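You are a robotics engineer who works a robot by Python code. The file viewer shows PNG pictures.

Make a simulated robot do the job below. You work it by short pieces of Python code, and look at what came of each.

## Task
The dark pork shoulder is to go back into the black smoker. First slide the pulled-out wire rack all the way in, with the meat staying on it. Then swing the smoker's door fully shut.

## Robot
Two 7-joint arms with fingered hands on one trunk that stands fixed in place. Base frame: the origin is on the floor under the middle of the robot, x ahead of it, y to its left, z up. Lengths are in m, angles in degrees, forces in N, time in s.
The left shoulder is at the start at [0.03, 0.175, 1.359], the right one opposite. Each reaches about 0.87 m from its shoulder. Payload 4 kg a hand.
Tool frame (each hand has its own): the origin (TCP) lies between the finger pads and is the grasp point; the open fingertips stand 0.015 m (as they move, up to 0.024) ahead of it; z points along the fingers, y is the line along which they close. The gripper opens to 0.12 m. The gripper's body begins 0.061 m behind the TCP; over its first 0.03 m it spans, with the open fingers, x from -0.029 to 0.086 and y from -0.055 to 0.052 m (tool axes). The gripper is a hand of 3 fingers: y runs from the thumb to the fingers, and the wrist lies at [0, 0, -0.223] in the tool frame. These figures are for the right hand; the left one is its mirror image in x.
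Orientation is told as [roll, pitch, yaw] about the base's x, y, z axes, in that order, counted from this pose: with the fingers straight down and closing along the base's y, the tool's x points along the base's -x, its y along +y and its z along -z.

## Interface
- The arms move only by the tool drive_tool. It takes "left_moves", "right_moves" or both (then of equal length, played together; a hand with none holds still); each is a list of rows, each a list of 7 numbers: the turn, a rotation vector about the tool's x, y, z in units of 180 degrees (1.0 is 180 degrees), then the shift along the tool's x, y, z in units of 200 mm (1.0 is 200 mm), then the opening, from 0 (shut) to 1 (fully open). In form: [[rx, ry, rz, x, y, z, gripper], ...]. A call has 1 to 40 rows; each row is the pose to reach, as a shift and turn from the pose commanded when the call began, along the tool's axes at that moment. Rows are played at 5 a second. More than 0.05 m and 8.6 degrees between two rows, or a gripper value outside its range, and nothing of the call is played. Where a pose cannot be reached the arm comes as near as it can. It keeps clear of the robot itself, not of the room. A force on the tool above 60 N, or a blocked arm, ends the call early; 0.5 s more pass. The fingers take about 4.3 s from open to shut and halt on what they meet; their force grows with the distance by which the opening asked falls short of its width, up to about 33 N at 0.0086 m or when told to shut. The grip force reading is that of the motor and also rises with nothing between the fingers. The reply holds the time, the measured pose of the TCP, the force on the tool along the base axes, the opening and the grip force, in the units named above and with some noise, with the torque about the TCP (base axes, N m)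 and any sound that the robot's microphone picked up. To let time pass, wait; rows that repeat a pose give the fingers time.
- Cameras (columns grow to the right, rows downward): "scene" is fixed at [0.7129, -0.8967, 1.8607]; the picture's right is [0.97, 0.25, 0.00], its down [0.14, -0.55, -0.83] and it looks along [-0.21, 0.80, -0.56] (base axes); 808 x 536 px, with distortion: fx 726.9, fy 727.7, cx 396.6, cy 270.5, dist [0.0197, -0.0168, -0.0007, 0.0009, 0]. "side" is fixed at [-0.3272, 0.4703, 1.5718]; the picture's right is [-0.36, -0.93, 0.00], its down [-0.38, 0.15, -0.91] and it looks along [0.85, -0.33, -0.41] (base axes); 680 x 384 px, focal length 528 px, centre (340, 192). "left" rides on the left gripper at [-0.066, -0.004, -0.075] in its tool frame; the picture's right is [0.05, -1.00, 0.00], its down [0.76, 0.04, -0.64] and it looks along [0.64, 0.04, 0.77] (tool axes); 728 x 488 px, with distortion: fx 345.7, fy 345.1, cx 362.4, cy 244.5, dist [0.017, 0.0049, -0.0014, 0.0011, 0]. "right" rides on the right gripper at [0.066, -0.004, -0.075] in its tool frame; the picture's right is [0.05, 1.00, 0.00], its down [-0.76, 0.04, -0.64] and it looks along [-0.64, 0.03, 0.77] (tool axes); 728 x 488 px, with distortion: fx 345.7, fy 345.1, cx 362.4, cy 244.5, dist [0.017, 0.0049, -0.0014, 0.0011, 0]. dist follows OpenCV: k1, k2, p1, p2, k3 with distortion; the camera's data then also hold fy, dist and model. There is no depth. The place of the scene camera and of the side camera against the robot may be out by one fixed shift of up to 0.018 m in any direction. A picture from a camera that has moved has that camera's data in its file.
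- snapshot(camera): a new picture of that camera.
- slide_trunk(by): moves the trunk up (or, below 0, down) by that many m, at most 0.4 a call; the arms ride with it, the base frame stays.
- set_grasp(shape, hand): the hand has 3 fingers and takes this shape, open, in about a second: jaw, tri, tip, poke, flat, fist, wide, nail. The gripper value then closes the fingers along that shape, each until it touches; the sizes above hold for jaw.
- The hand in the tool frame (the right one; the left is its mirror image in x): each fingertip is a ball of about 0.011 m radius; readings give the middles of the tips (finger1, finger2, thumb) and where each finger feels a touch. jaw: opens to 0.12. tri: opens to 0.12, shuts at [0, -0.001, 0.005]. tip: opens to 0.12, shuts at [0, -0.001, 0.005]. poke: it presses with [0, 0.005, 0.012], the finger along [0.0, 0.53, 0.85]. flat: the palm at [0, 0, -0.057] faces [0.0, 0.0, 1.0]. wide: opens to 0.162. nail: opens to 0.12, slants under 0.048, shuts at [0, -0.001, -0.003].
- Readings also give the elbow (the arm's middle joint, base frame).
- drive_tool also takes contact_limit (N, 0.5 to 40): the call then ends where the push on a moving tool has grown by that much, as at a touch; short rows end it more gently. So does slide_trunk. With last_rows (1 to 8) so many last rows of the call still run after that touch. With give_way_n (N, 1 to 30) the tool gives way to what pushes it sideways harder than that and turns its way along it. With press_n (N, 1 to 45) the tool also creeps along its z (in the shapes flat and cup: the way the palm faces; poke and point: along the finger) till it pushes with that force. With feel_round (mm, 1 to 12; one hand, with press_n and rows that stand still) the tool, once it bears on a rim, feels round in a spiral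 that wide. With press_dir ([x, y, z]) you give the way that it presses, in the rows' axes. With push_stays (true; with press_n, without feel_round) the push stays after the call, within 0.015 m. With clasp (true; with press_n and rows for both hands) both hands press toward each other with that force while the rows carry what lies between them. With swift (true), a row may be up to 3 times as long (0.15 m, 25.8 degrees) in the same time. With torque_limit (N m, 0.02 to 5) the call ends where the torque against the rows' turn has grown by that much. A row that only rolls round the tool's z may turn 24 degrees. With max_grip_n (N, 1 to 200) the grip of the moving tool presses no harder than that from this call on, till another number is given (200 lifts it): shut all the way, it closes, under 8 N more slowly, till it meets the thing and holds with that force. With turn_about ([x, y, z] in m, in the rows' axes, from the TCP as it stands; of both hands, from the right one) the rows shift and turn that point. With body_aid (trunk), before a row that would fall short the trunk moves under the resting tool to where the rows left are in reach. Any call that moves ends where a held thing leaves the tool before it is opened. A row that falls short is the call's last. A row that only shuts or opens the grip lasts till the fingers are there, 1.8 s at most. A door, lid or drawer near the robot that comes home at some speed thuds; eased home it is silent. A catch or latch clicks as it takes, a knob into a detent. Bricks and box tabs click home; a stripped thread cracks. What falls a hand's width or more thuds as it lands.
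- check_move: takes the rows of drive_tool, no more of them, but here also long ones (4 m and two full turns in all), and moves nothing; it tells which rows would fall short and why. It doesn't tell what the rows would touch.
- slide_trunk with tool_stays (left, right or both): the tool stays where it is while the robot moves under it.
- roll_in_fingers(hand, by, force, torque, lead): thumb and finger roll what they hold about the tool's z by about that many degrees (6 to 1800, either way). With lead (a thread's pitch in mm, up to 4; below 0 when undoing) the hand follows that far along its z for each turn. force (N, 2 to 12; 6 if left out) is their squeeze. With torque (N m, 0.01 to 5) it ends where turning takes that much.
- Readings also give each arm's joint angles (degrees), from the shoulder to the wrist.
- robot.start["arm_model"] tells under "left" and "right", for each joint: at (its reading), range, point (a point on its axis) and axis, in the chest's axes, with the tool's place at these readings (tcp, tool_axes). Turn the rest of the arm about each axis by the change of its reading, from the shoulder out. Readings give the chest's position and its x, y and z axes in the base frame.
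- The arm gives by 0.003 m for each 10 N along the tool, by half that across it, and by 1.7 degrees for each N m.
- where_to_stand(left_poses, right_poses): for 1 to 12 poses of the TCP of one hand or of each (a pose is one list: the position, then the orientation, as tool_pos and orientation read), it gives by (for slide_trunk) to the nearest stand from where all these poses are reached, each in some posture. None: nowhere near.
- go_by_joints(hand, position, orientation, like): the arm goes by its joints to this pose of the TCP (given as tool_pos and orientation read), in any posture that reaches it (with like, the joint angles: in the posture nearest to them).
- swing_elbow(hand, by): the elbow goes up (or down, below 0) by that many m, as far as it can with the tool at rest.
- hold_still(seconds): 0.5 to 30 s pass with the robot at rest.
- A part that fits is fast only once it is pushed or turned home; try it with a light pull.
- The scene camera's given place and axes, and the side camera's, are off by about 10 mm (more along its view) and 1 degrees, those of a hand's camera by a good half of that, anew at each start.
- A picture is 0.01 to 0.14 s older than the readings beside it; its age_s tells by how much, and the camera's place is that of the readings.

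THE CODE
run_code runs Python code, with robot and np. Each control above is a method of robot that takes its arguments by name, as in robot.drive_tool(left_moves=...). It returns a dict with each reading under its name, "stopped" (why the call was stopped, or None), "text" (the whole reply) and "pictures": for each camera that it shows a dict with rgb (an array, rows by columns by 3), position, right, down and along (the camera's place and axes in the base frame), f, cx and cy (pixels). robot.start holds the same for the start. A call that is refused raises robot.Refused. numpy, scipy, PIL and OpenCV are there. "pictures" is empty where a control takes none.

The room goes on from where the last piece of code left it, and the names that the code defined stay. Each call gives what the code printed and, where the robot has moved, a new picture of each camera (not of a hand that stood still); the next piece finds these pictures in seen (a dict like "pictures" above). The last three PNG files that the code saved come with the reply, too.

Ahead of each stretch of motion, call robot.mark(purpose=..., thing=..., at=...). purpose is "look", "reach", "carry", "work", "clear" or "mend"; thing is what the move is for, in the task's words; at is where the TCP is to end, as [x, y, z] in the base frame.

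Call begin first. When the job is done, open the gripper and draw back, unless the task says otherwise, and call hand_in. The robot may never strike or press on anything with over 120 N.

Request:
begin()

```text
The code runs in /workdir/runs/start0.
time: 0.0
left_tool_pos: [0.3734, 0.4436, 1.2937]
left_orientation: [0.1, 0.1, 0.0]
left_ft_force: [-0.6, -1.1, -0.2]
left_ft_torque: [0.02, 0.0, 0.0]
left_grip_width: 0.1198
left_gripper_force: 0.1
left_shape: jaw
left_fingertips: [[-0.0149, 0.0707, 0.0052], [0.0147, 0.0707, 0.0051], [-0.0001, -0.0718, 0.003]]
left_joint angles: [20.5, 11.1, -11.0, 100.9, -17.6, 58.8, 66.9]
left_elbow: [0.121, 0.3233, 1.6452]
right_tool_pos: [0.4477, 0.0059, 1.3136]
right_orientation: [0.0, 0.1, 0.0]
right_ft_force: [0.3, 0.8, -0.4]
right_ft_torque: [0.0, 0.03, 0.01]
right_grip_width: 0.1199
right_gripper_force: 0.1
right_shape: jaw
right_fingertips: [[0.015, 0.0699, 0.0056], [-0.015, 0.0699, 0.0046], [0.0002, -0.0716, 0.0033]]
right_joint angles: [-29.6, 32.5, -1.0, 94.6, -18.9, 64.1, -51.3]
right_elbow: [0.2142, -0.1678, 1.6393]
trunk travel left (down, up): [-0.421, 0.119]
chest position: [0.0011, 0.0002, 1.3595]
chest axes: [[1.0, -0.0002, -0.0003], [0.0002, 1.0, -0.0001], [0.0003, 0.0001, 1.0]]
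at 0 s; pictures: scene, right, left, side
```

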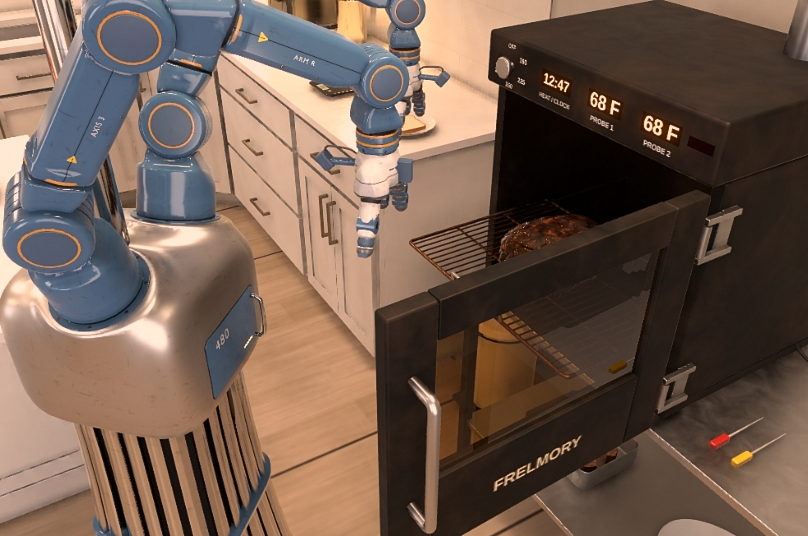

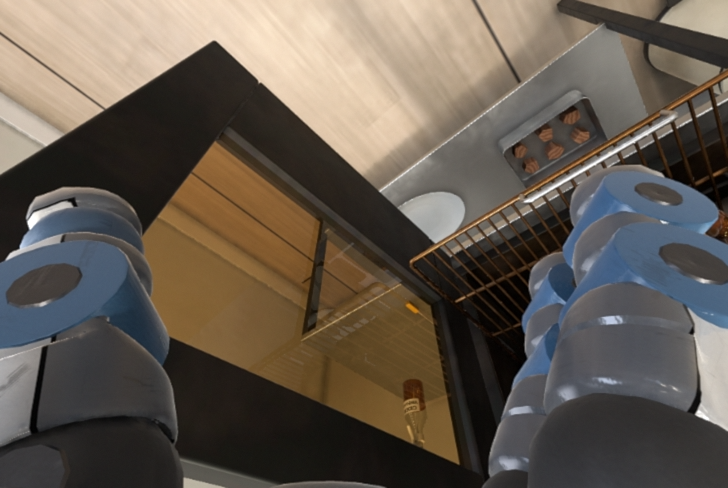

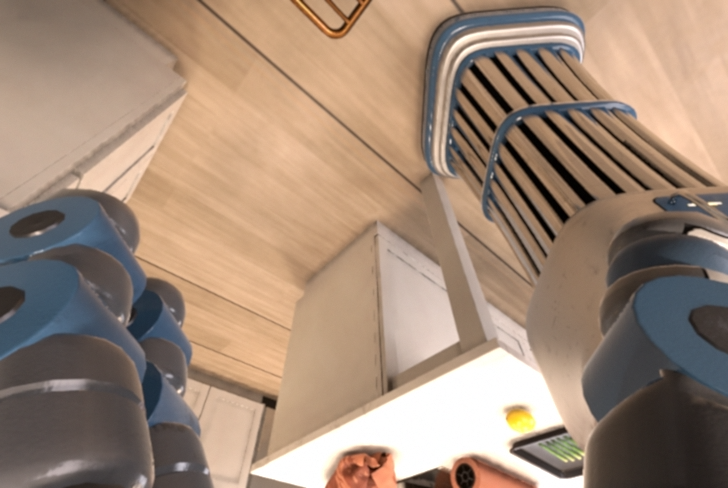

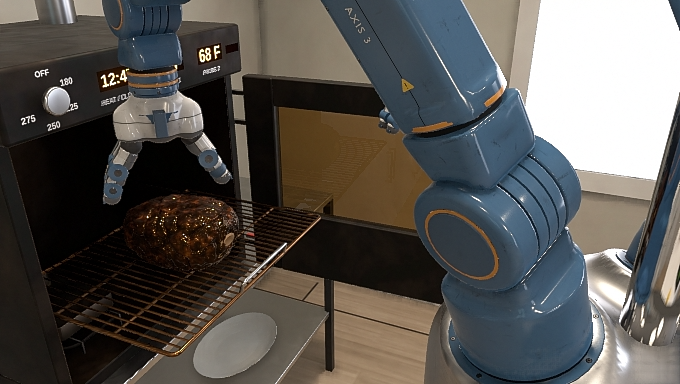

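```python
from PIL import Image
import cv2, json
P=robot.start['pictures']
for k,v in P.items():
    print(k,{a:(np.round(b,4).tolist() if not isinstance(b,str) else b) for a,b in v.items() if a!='rgb'})
    Image.fromarray(v['rgb']).resize((v['rgb'].shape[1]*2,v['rgb'].shape[0]*2),Image.LANCZOS).save(f'{k}0.png')
print(robot.start.keys())
print(robot.start['arm_model'])
```

```text
scene {'position': [0.7129, -0.8967, 1.8607], 'right': [0.9679, 0.2514, 0.0], 'down': [0.1418, -0.5458, -0.8259], 'along': [-0.2076, 0.7993, -0.5639], 'f': 726.9, 'cx': 396.6, 'cy': 270.5, 'fy': 727.7, 'dist': [0.0197, -0.0168, -0.0007, 0.0009, 0.0], 'model': 'radial', 'age_s': 0.067}
right {'position': [0.3816, 0.0018, 1.3887], 'right': [-0.0532, 0.9986, -0.0003], 'down': [0.7656, 0.0411, 0.642], 'along': [0.6411, 0.0339, -0.7667], 'f': 345.7, 'cx': 362.4, 'cy': 244.5, 'fy': 345.1, 'dist': [0.017, 0.0049, -0.0014, 0.0011, 0.0], 'model': 'radial', 'age_s': 0.032}
left {'position': [0.4414, 0.44, 1.3666], 'right': [-0.0558, -0.9984, 0.0005], 'down': [-0.7642, 0.0431, 0.6435], 'along': [-0.6426, 0.0355, -0.7654], 'f': 345.7, 'cx': 362.4, 'cy': 244.5, 'fy': 345.1, 'dist': [0.017, 0.0049, -0.0014, 0.0011, 0.0], 'model': 'radial', 'age_s': 0.026}
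side {'position': [-0.3272, 0.4703, 1.5718], 'right': [-0.3582, -0.9336, 0.0], 'down': [-0.3796, 0.1456, -0.9136], 'along': [0.853, -0.3273, -0.4066], 'f': 527.5, 'cx': 340.0, 'cy': 192.0, 'age_s': 0.116}
dict_keys(['stopped', 'text', 'time', 'left_tool_pos', 'left_orientation', 'left_ft_force', 'left_ft_torque', 'left_grip_width', 'left_gripper_force', 'left_shape', 'left_fingertips', 'left_joint angles', 'left_elbow', 'right_tool_pos', 'right_orientation', 'right_ft_force', 'right_ft_torque', 'right_grip_width', 'right_gripper_force', 'right_shape', 'right_fingertips', 'right_joint angles', 'right_elbow', 'trunk travel left (down, up)', 'chest position', 'chest axes', 'pictures', 'arm_model'])
{'left': {'at': [20.47, 11.11, -10.96, 100.94, -17.6, 58.77, 66.89], 'range': [[-129.0, 129.0], [-84.0, 118.0], [-147.0, 147.0], [2.0, 147.0], [-164.0, 164.0], [-115.0, 115.0], [-172.0, 172.0]], 'point': [[0.0296, 0.1201, -0.1501], [0.0295, 0.1749, 0.0002], [0.0475, 0.2148, 0.0899], [0.1196, 0.323, 0.2866], [0.2091, 0.373, 0.265], [0.3734, 0.4431, 0.1567], [0.3734, 0.4431, 0.0867]], 'axis': [[-0.0003, 0.3428, 0.9394], [-0.3497, 0.8801, -0.3213], [-0.1803, -0.3997, -0.8987], [-0.5181, 0.8152, -0.2587], [-0.7867, -0.3356, 0.5182], [-0.3924, 0.9198, -0.0001], [-0.0003, 0.0, 1.0]], 'slides': [False, False, False, False, False, False, False], 'tcp': [0.3735, 0.4431, -0.0659], 'tool_axes': [[-1.0, 0.0002, -0.0003], [0.0002, 1.0, 0.0001], [0.0003, 0.0, -1.0]]}, 'right': {'at': [-29.6, 32.52, -1.04, 94.62, -18.89, 64.05, -51.31], 'range': [[-129.0, 129.0], [-84.0, 118.0], [-147.0, 147.0], [2.0, 147.0], [-164.0, 164.0], [-115.0, 115.0], [-172.0, 172.0]], 'point': [[0.0296, -0.1202, -0.1501], [0.0295, -0.1751, 0.0002], [0.0762, -0.1791, 0.0884], [0.2117, -0.1681, 0.2809], [0.2996, -0.1127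, 0.2686], [0.4463, 0.0048, 0.1772], [0.4463, 0.0048, 0.1072]], 'axis': [[0.0003, 0.343, -0.9394], [-0.4941, 0.8167, 0.298], [0.4671, -0.0397, 0.8833], [-0.4807, 0.827, 0.2914], [0.702, 0.5621, -0.4373], [-0.6249, 0.7807, 0.0002], [0.0001, 0.0004, -1.0]], 'slides': [False, False, False, False, False, False, False], 'tcp': [0.4463, 0.0048, -0.0453], 'tool_axes': [[-1.0, 0.0002, -0.0001], [0.0002, 1.0, 0.0004], [0.0001, 0.0004, -1.0]]}}
at 0 s; pictures: right0.png, left0.png, side0.png
```

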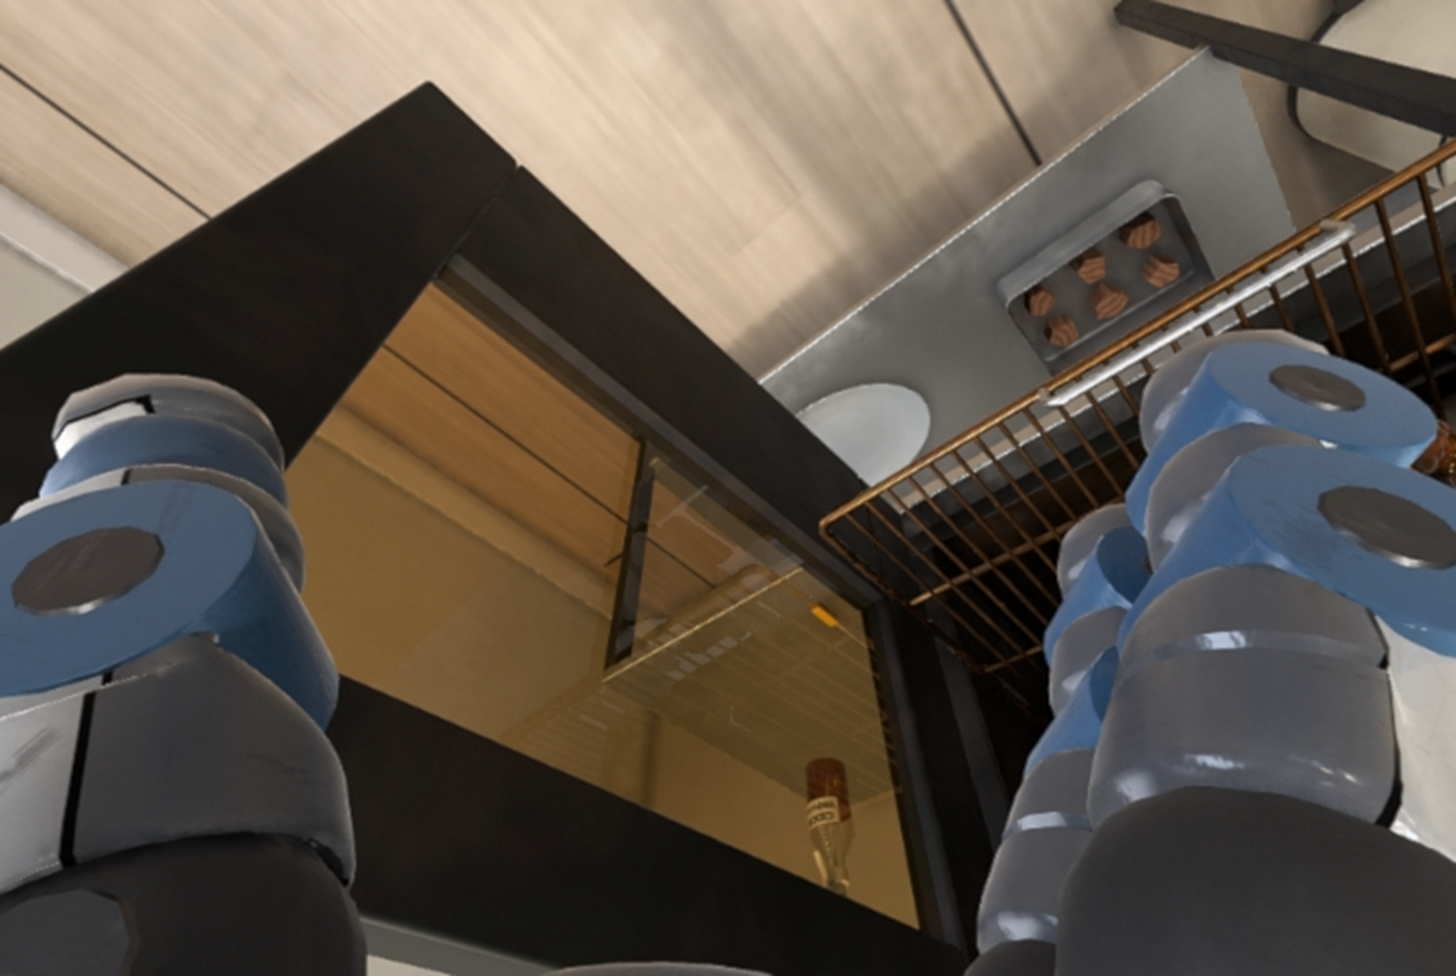

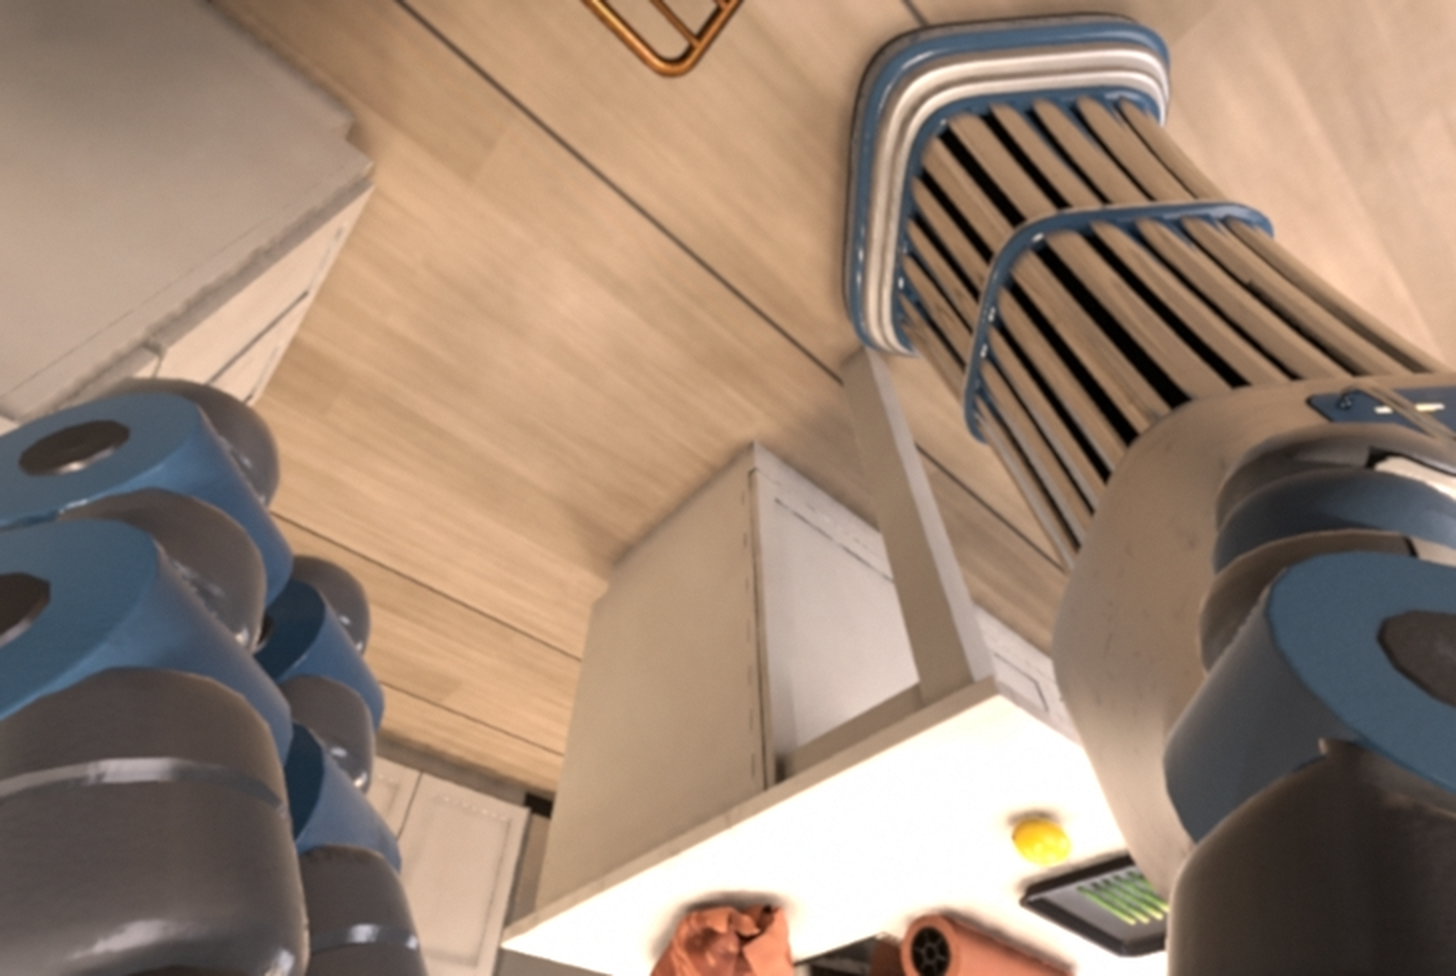

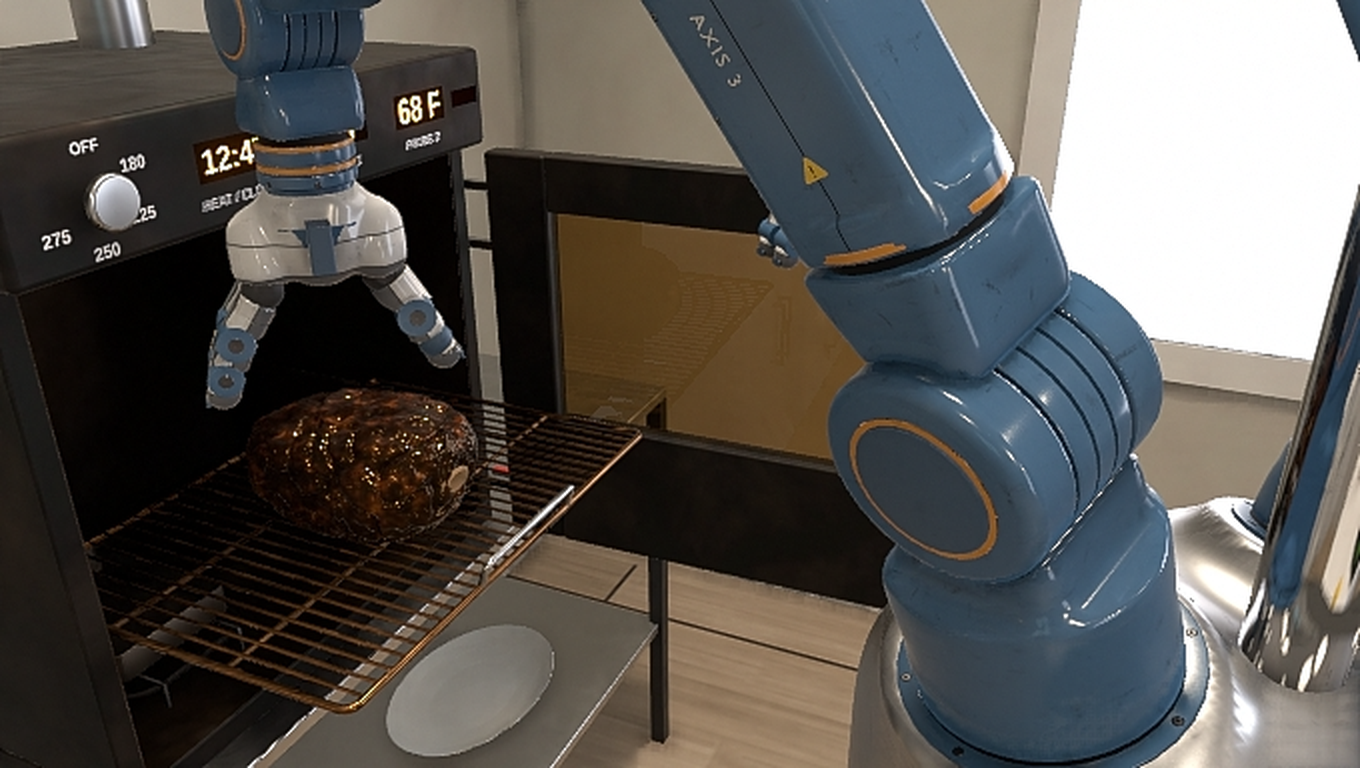

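View /workdir/runs/start0/scene0.png

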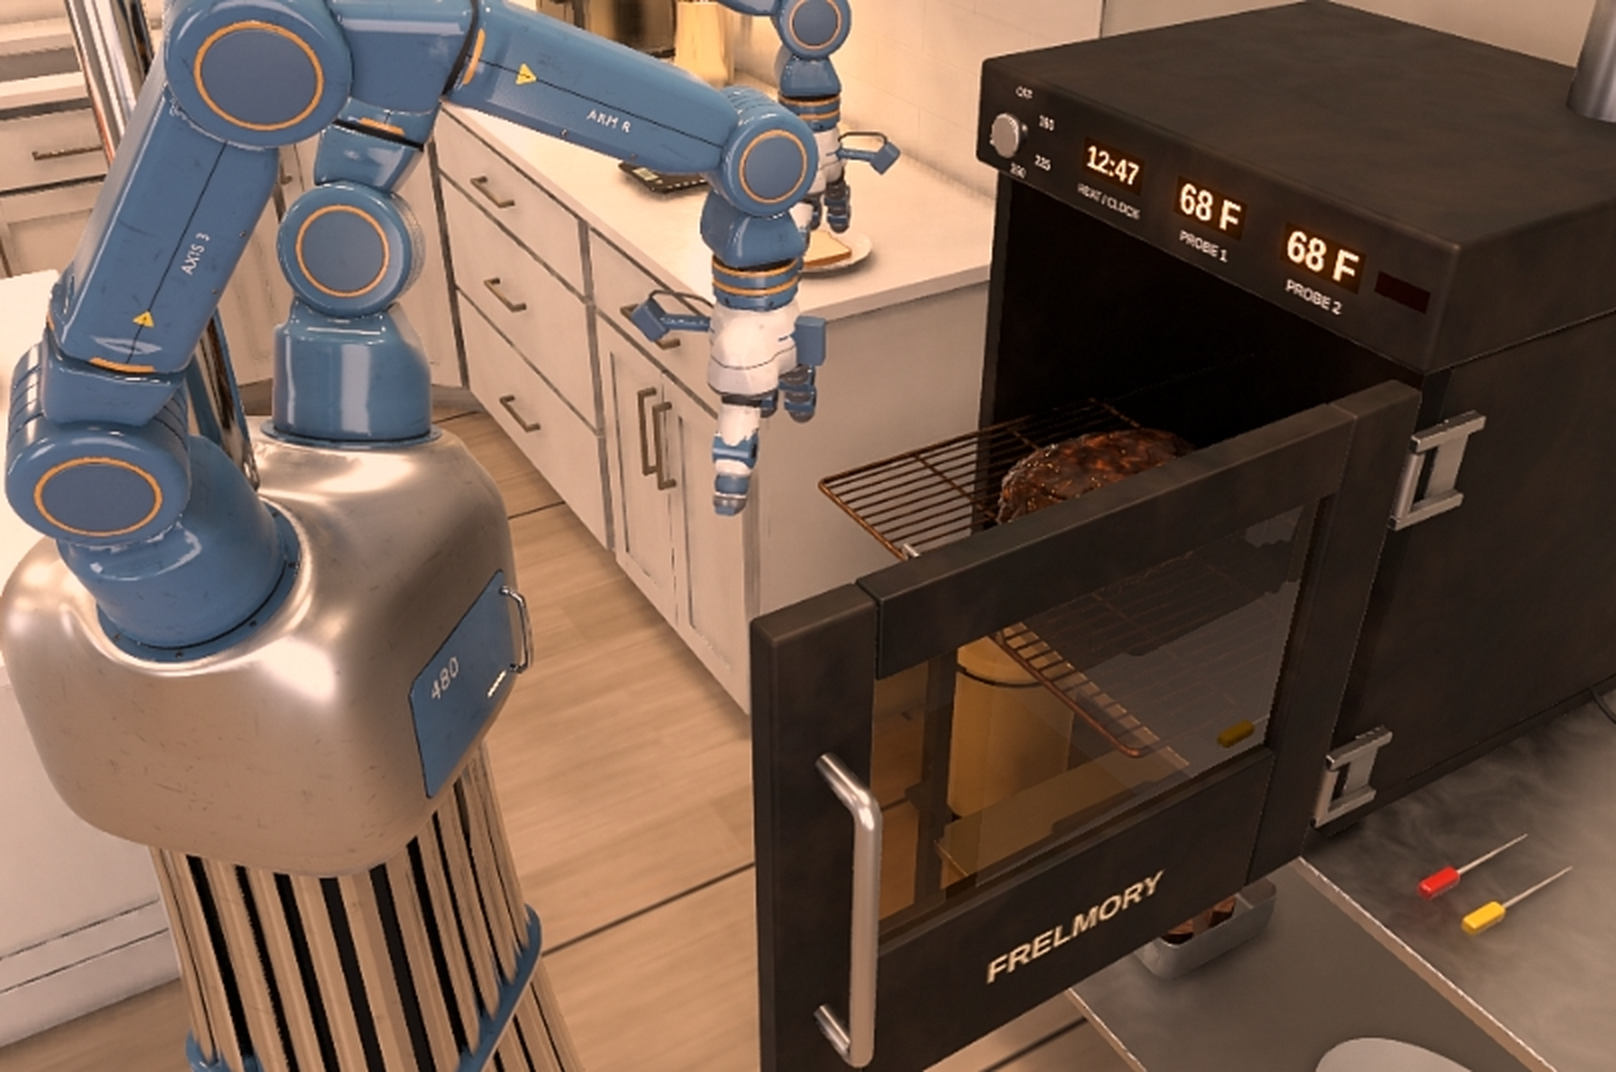

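```python
def K(c): return np.array([[c['f'],0,c['cx']],[0,c.get('fy',c['f']),c['cy']],[0,0,1.]])
def D(c): return np.array(c.get('dist',[0,0,0,0,0]),float)
def Rm(c): return np.array([c['right'],c['down'],c['along']],float)
def ray(c,uv):
    p=cv2.undistortPoints(np.array([[uv]],float),K(c),D(c))[0,0]
    d=Rm(c).T@np.array([p[0],p[1],1.]); return np.array(c['position'],float),d/np.linalg.norm(d)
def proj(c,X):
    X=np.atleast_2d(np.array(X,float)); Y=(X-np.array(c['position']))@Rm(c).T
    return cv2.projectPoints(Y,np.zeros(3),np.zeros(3),K(c),D(c))[0][:,0]
def tri(*obs):
    A=np.zeros((3,3));b=np.zeros(3);rs=[ray(c,uv) for c,uv in obs]
    for o,d in rs:
        M=np.eye(3)-np.outer(d,d);A+=M;b+=M@o
    X=np.linalg.solve(A,b)
    return X,[float(np.linalg.norm(np.cross(X-o,d))) for o,d in rs]
def onz(c,uv,z):
    o,d=ray(c,uv); return o+d*(z-o[2])/d[2]
def crop(c,box,s,name,g=1.0,step=20):
    im=(255*(c['rgb']/255.)**g).astype(np.uint8)
    x0,y0,x1,y1=box
    im=cv2.resize(im[y0:y1,x0:x1],None,fx=s,fy=s,interpolation=cv2.INTER_CUBIC)
    im=np.ascontiguousarray(im)
    for x in range((x0//step+1)*step,x1,step):
        X=int((x-x0+.5)*s); cv2.line(im,(X,0),(X,8),(0,255,0),1); cv2.putText(im,str(x),(X-12,20),0,.4,(0,255,0),1)
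    for y in range((y0//step+1)*step,y1,step):
        Y=int((y-y0+.5)*s); cv2.line(im,(0,Y),(8,Y),(0,255,0),1); cv2.putText(im,str(y),(10,Y+4),0,.4,(0,255,0),1)
    Image.fromarray(im).save(name)
crop(P['scene'],(380,170,680,400),5,'a.png',.6)
crop(P['side'],(0,160,340,384),4,'b.png',.6)
crop(P['right'],(390,40,728,400),4,'c.png',.6)
```

```text
at 0 s; pictures: a.png, b.png, c.png
```

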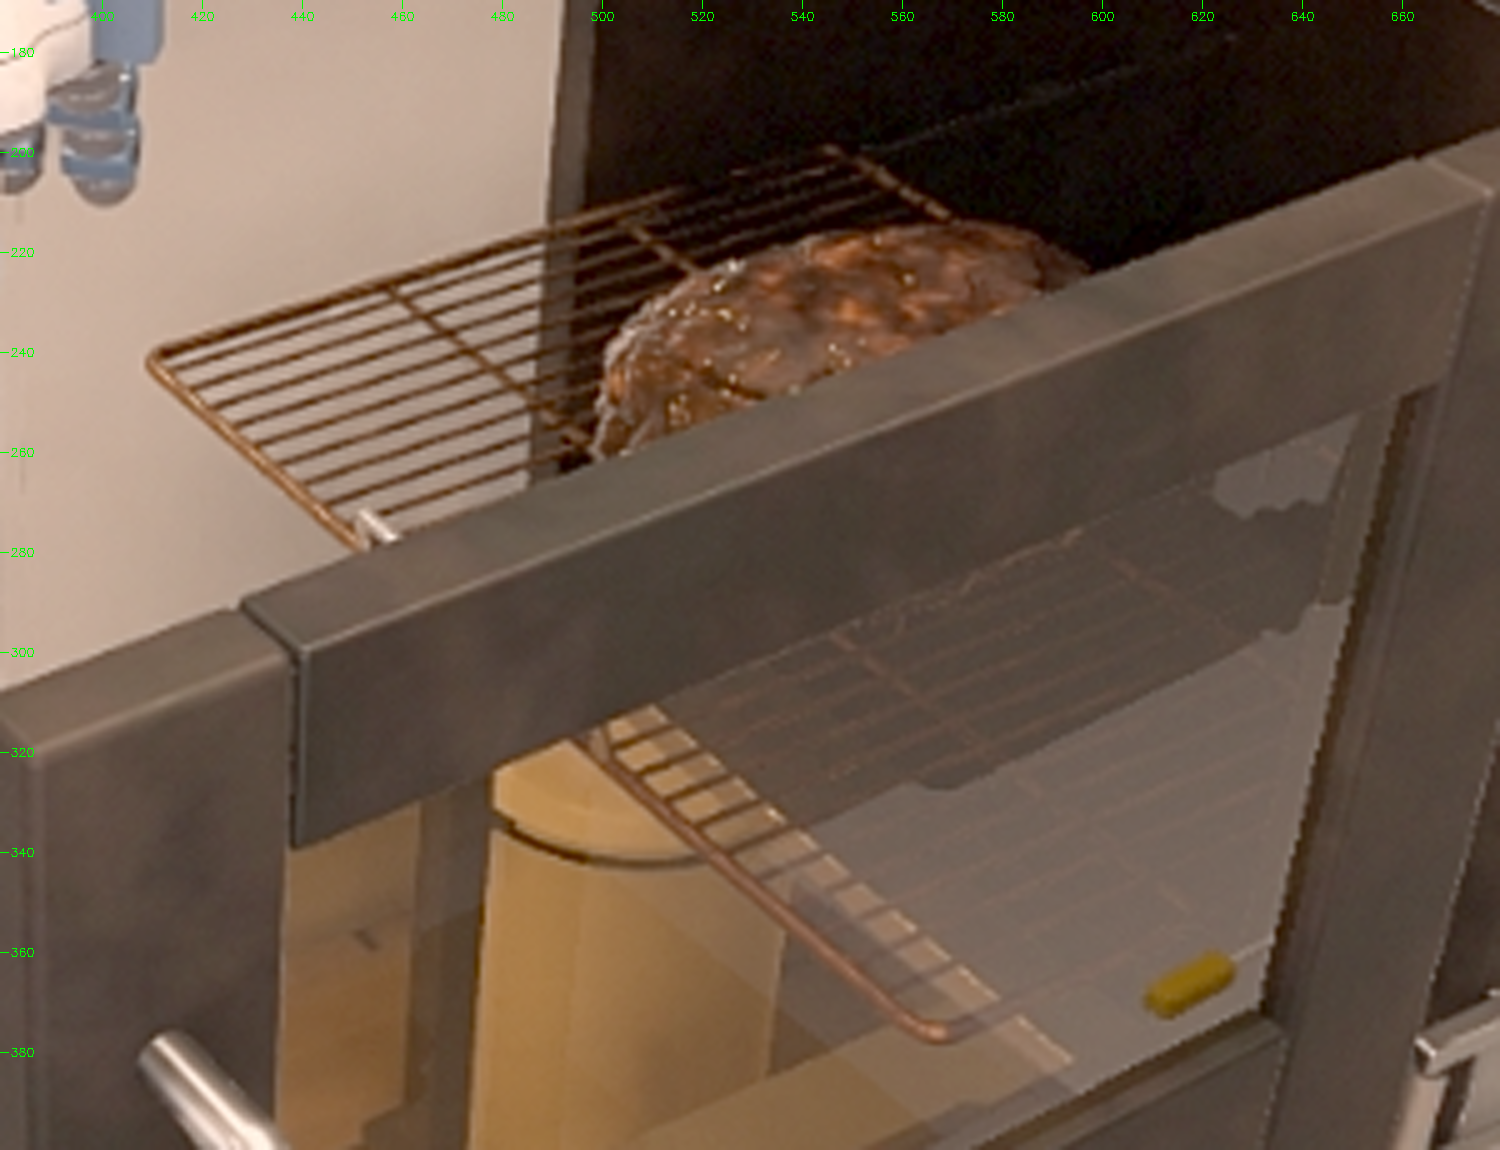

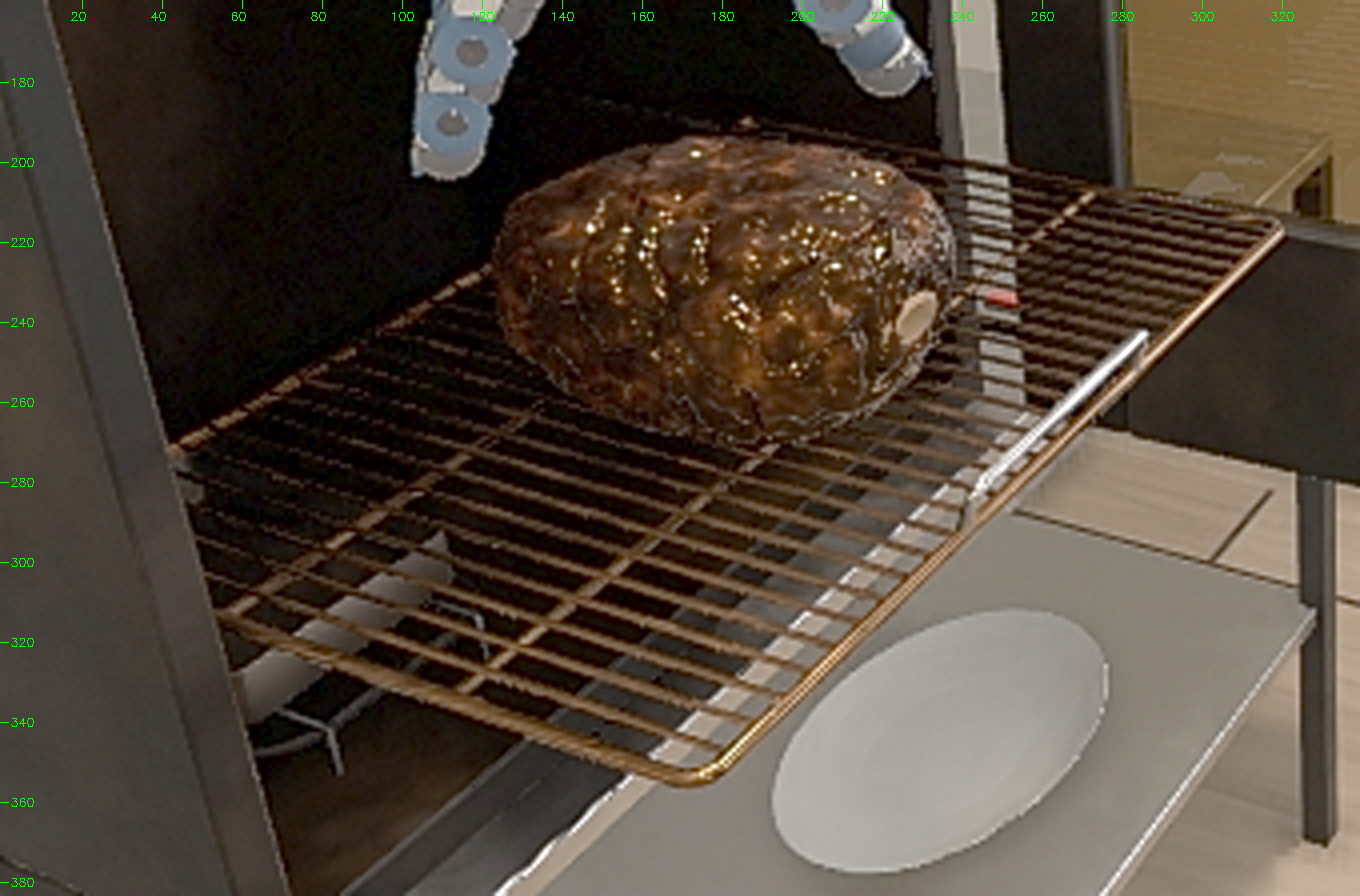

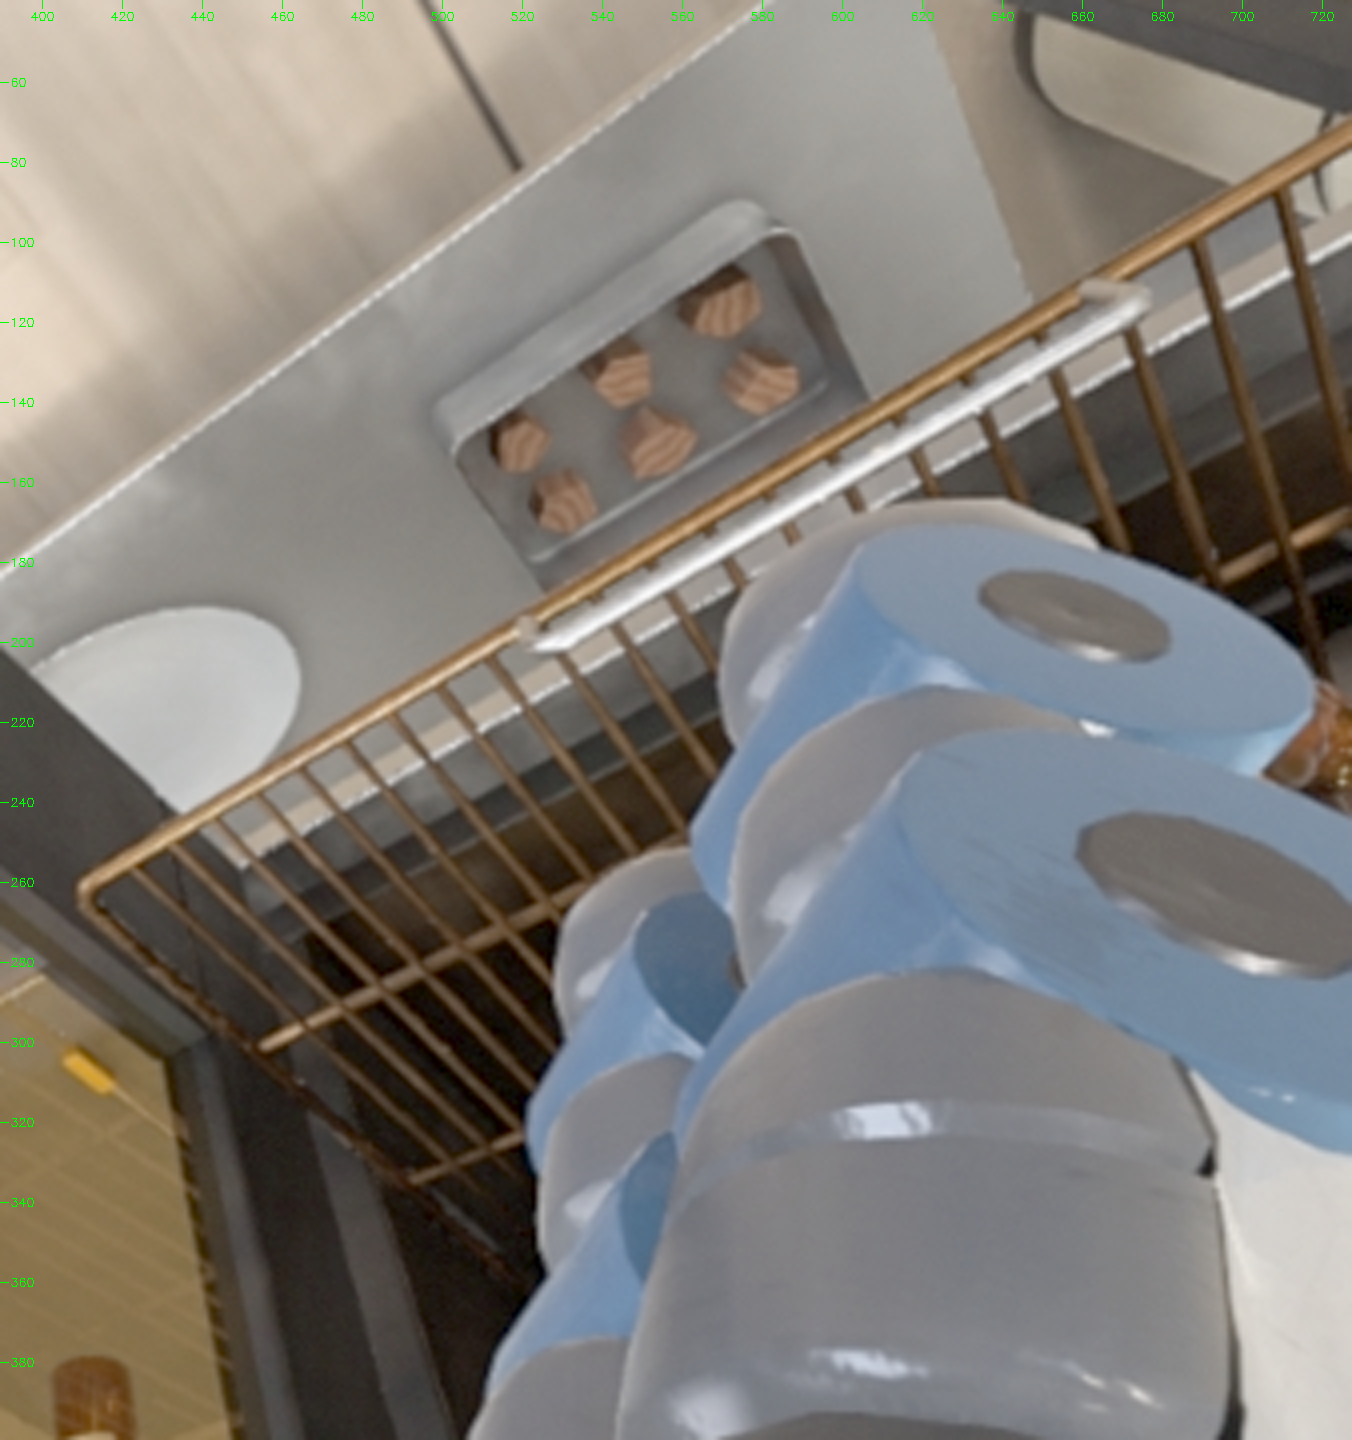

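```python
np.set_printoptions(precision=4,suppress=True)
S,Sd,R,L=P['scene'],P['side'],P['right'],P['left']
pts={
'rackFL':[(S,(410,242)),(Sd,(174,354)),(L,(335,33))],
'rackFR':[(S,(567,376)),(Sd,(319,217)),(R,(411,263))],
'hL':[(S,(452,272.5)),(Sd,(242,284)),(R,(674,114))],
'hR':[(Sd,(285,243)),(R,(524,200))],
'hLb':[(S,(451,278)),(Sd,(240.5,291)),(R,(661,112))],
'hRb':[(S,(500,321)),(Sd,(285,249)),(R,(520,196))],
'cross1L':[(S,(457,227)),(Sd,(114,333))],
'cross2L':[(S,(504,213)),(Sd,(55,314))],
'cross1R':[(Sd,(273,208)),(R,(454,301))],
'panelTL':[(S,(492,31)),(Sd,(-3,72))],
'panelTR':[(S,(729,124)),(Sd,(238,24))],
'panelBL':[(S,(488,79)),(Sd,(6,146))],
'panelBR':[(S,(714,186)),(Sd,(241,71))],
'doorTopHingeIn':[(S,(696,189)),(Sd,(243,76))],
'knob':[(S,(502,68)),(Sd,(58,101))],
}
X={}
for k,o in pts.items():
    X[k],e=tri(*o);print(k,X[k],np.array(e))
print(proj(S,[robot.start['right_tool_pos'],robot.start['left_tool_pos']]),proj(Sd,[robot.start['right_tool_pos'],robot.start['left_tool_pos']]))
crop(P['scene'],(600,150,808,470),4,'a.png',.6)
crop(P['side'],(200,0,460,320),4,'b.png',.6)
crop(P['scene'],(340,270,560,536),4,'c.png',.6)
```

```text
rackFL [0.3885 0.473  0.9853] [0.0058 0.0089 0.006 ]
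rackFR [0.7626 0.1023 0.986 ] [0.0015 0.0082 0.0077]
hL [0.5078 0.3421 1.0088] [0.0063 0.0079 0.0078]
hR [0.6166 0.2257 1.0166] [0.0085 0.0085]
hLb [0.509  0.3438 0.9928] [0.0049 0.009  0.0058]
hRb [0.6268 0.2257 0.9928] [0.0055 0.0101 0.0081]
cross1L [0.483  0.5676 0.9831] [0.0057 0.0057]
cross2L [0.5806 0.6675 0.9803] [0.0062 0.0062]
cross1R [0.8504 0.194  0.9865] [0.0088 0.0088]
panelTL [0.5192 0.6464 1.4212] [0.0073 0.0073]
panelTR [0.9392 0.2338 1.4261] [0.0056 0.0056]
panelBL [0.5178 0.6584 1.3154] [0.0084 0.0084]
panelBR [0.9426 0.2347 1.3195] [0.0041 0.0041]
doorTopHingeIn [0.9177 0.2351 1.3116] [0.005 0.005]
knob [0.5539 0.5843 1.3667] [0.0078 0.0078]
[[376.654  217.9102]
 [400.7872 115.2511]] [[429.6402 119.6664]
 [174.2712 180.4421]]
at 0 s; pictures: a.png, b.png, c.png
```

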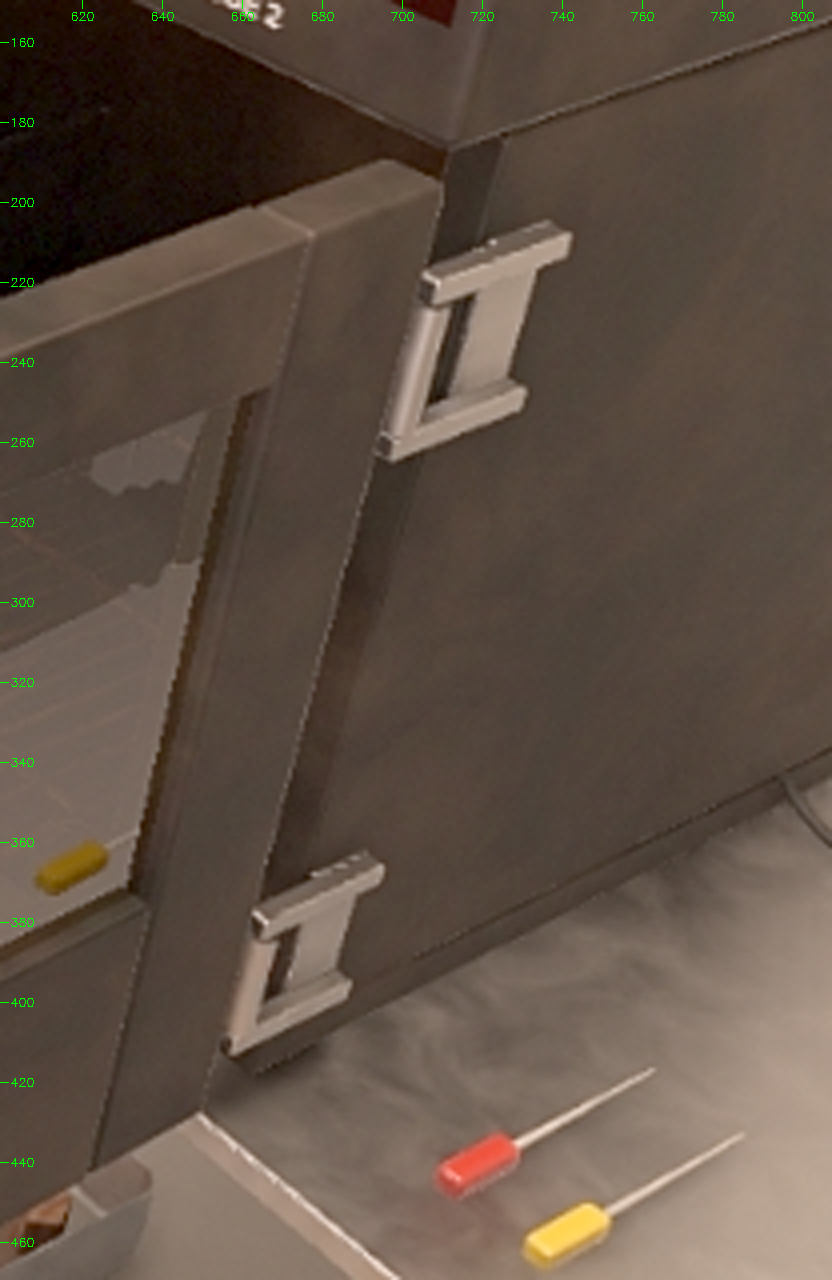

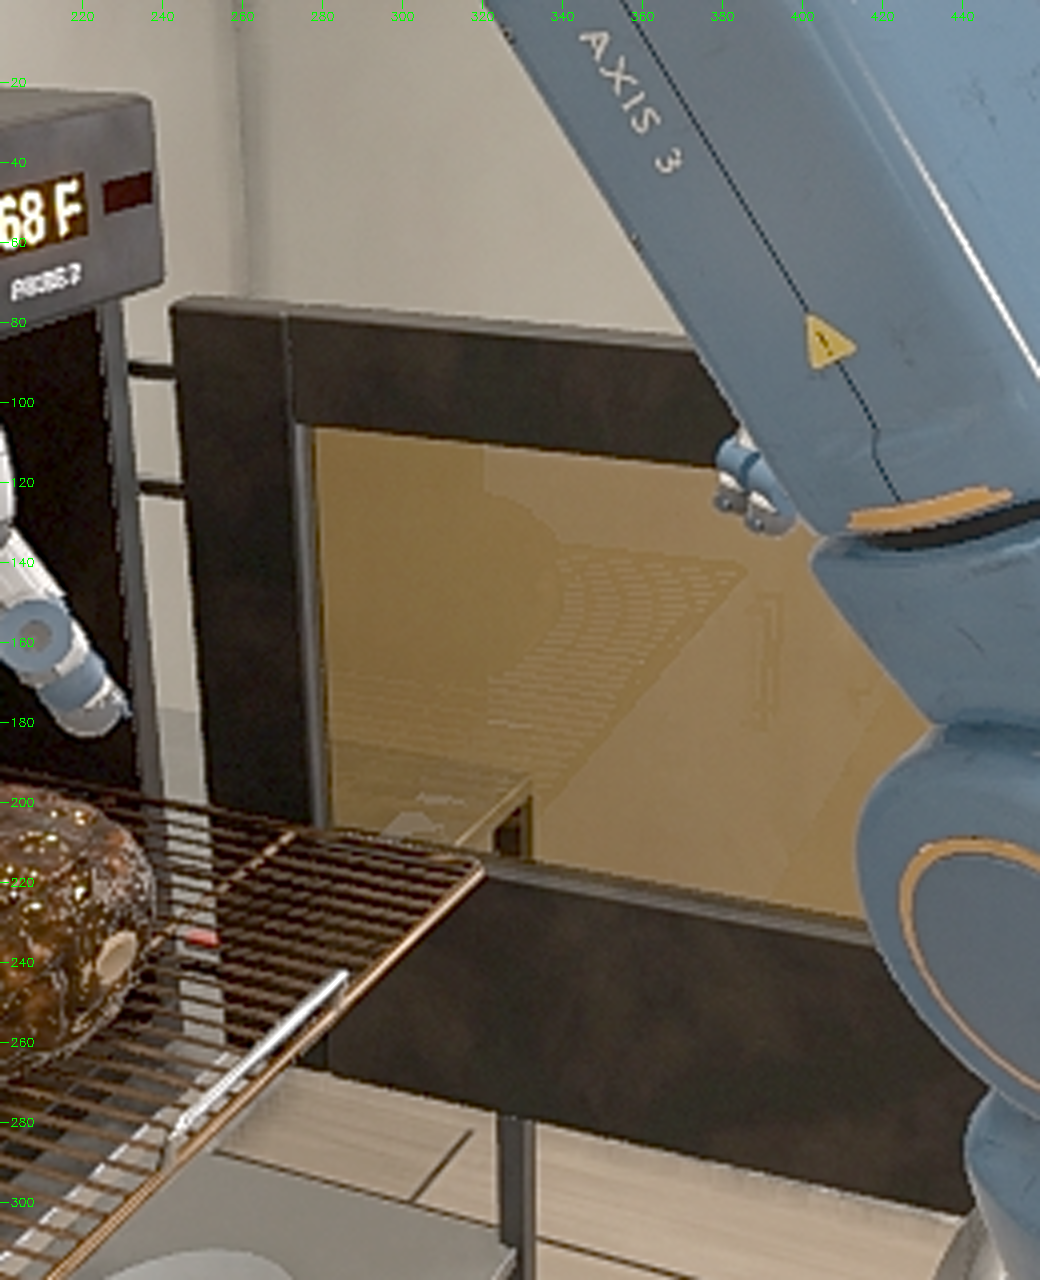

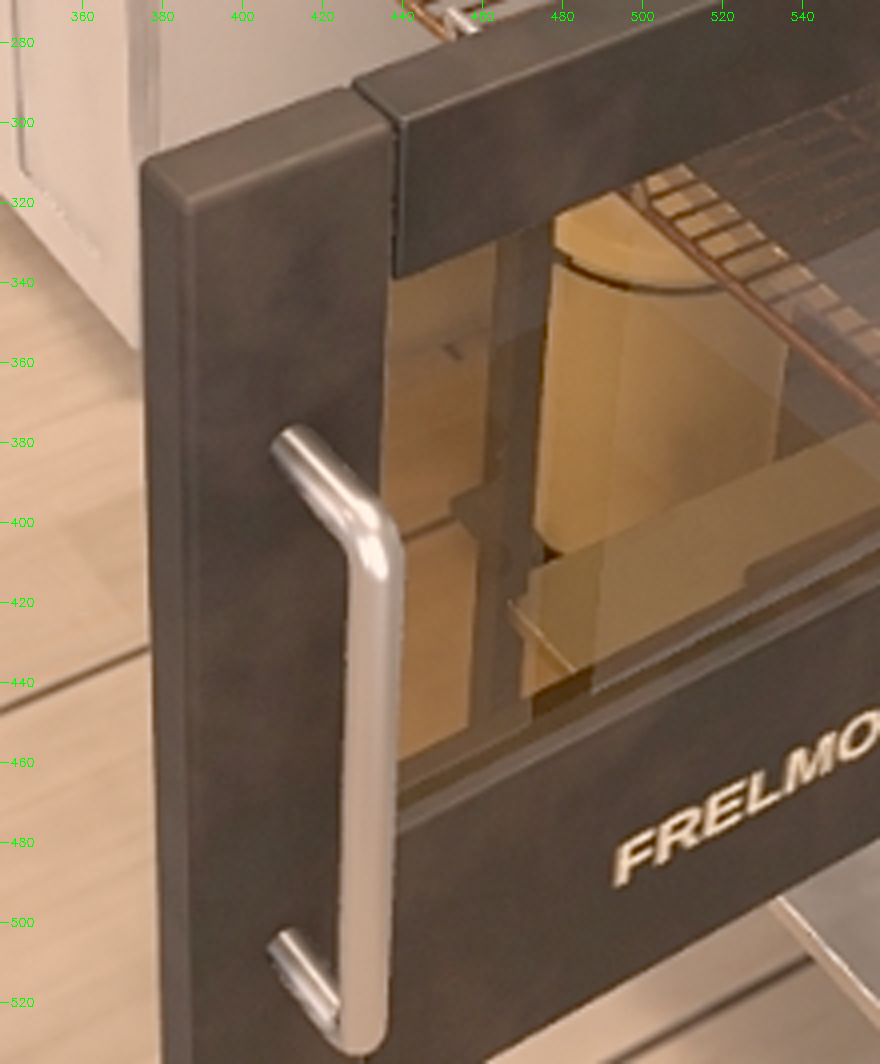

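```python
from scipy.spatial.transform import Rotation as Ro
from scipy.optimize import least_squares
R0=np.diag([-1.,1,-1])
def toolR(o): return Ro.from_euler('xyz',o,degrees=True).as_matrix()@R0
def ori(Rt): return Ro.from_matrix(Rt@R0.T).as_euler('xyz',degrees=True)
st=robot.start
tips={h:np.array(st[h+'_tool_pos'])+np.array(st[h+'_fingertips'])@toolR(st[h+'_orientation']).T for h in('left','right')}
for h in tips: print(h,tips[h],proj(S,tips[h]),proj(Sd,tips[h]))
crop(P['scene'],(300,60,460,270),6,'a.png',.8,10)
crop(P['side'],(90,90,250,220),7,'b.png',.8,10)
crop(P['right'],(0,0,520,488),3,'c.png',.5)
```

```text
left [[0.3883 0.5143 1.2886]
 [0.3587 0.5143 1.2887]
 [0.3735 0.3718 1.2906]] [[416.0745 105.4889]
 [402.3128 104.0825]
 [391.6514 130.7925]] [[119.3918 187.2085]
 [119.4054 195.5682]
 [227.2857 175.4176]]
right [[ 0.4327  0.0758  1.308 ]
 [ 0.4627  0.0758  1.309 ]
 [ 0.4475 -0.0657  1.3103]] [[379.6649 198.1111]
 [398.0792 199.8967]
 [362.735  244.6178]] [[397.3161 129.4377]
 [389.497  124.0657]
 [464.7513 117.4509]]
at 0 s; pictures: a.png, b.png, c.png
```

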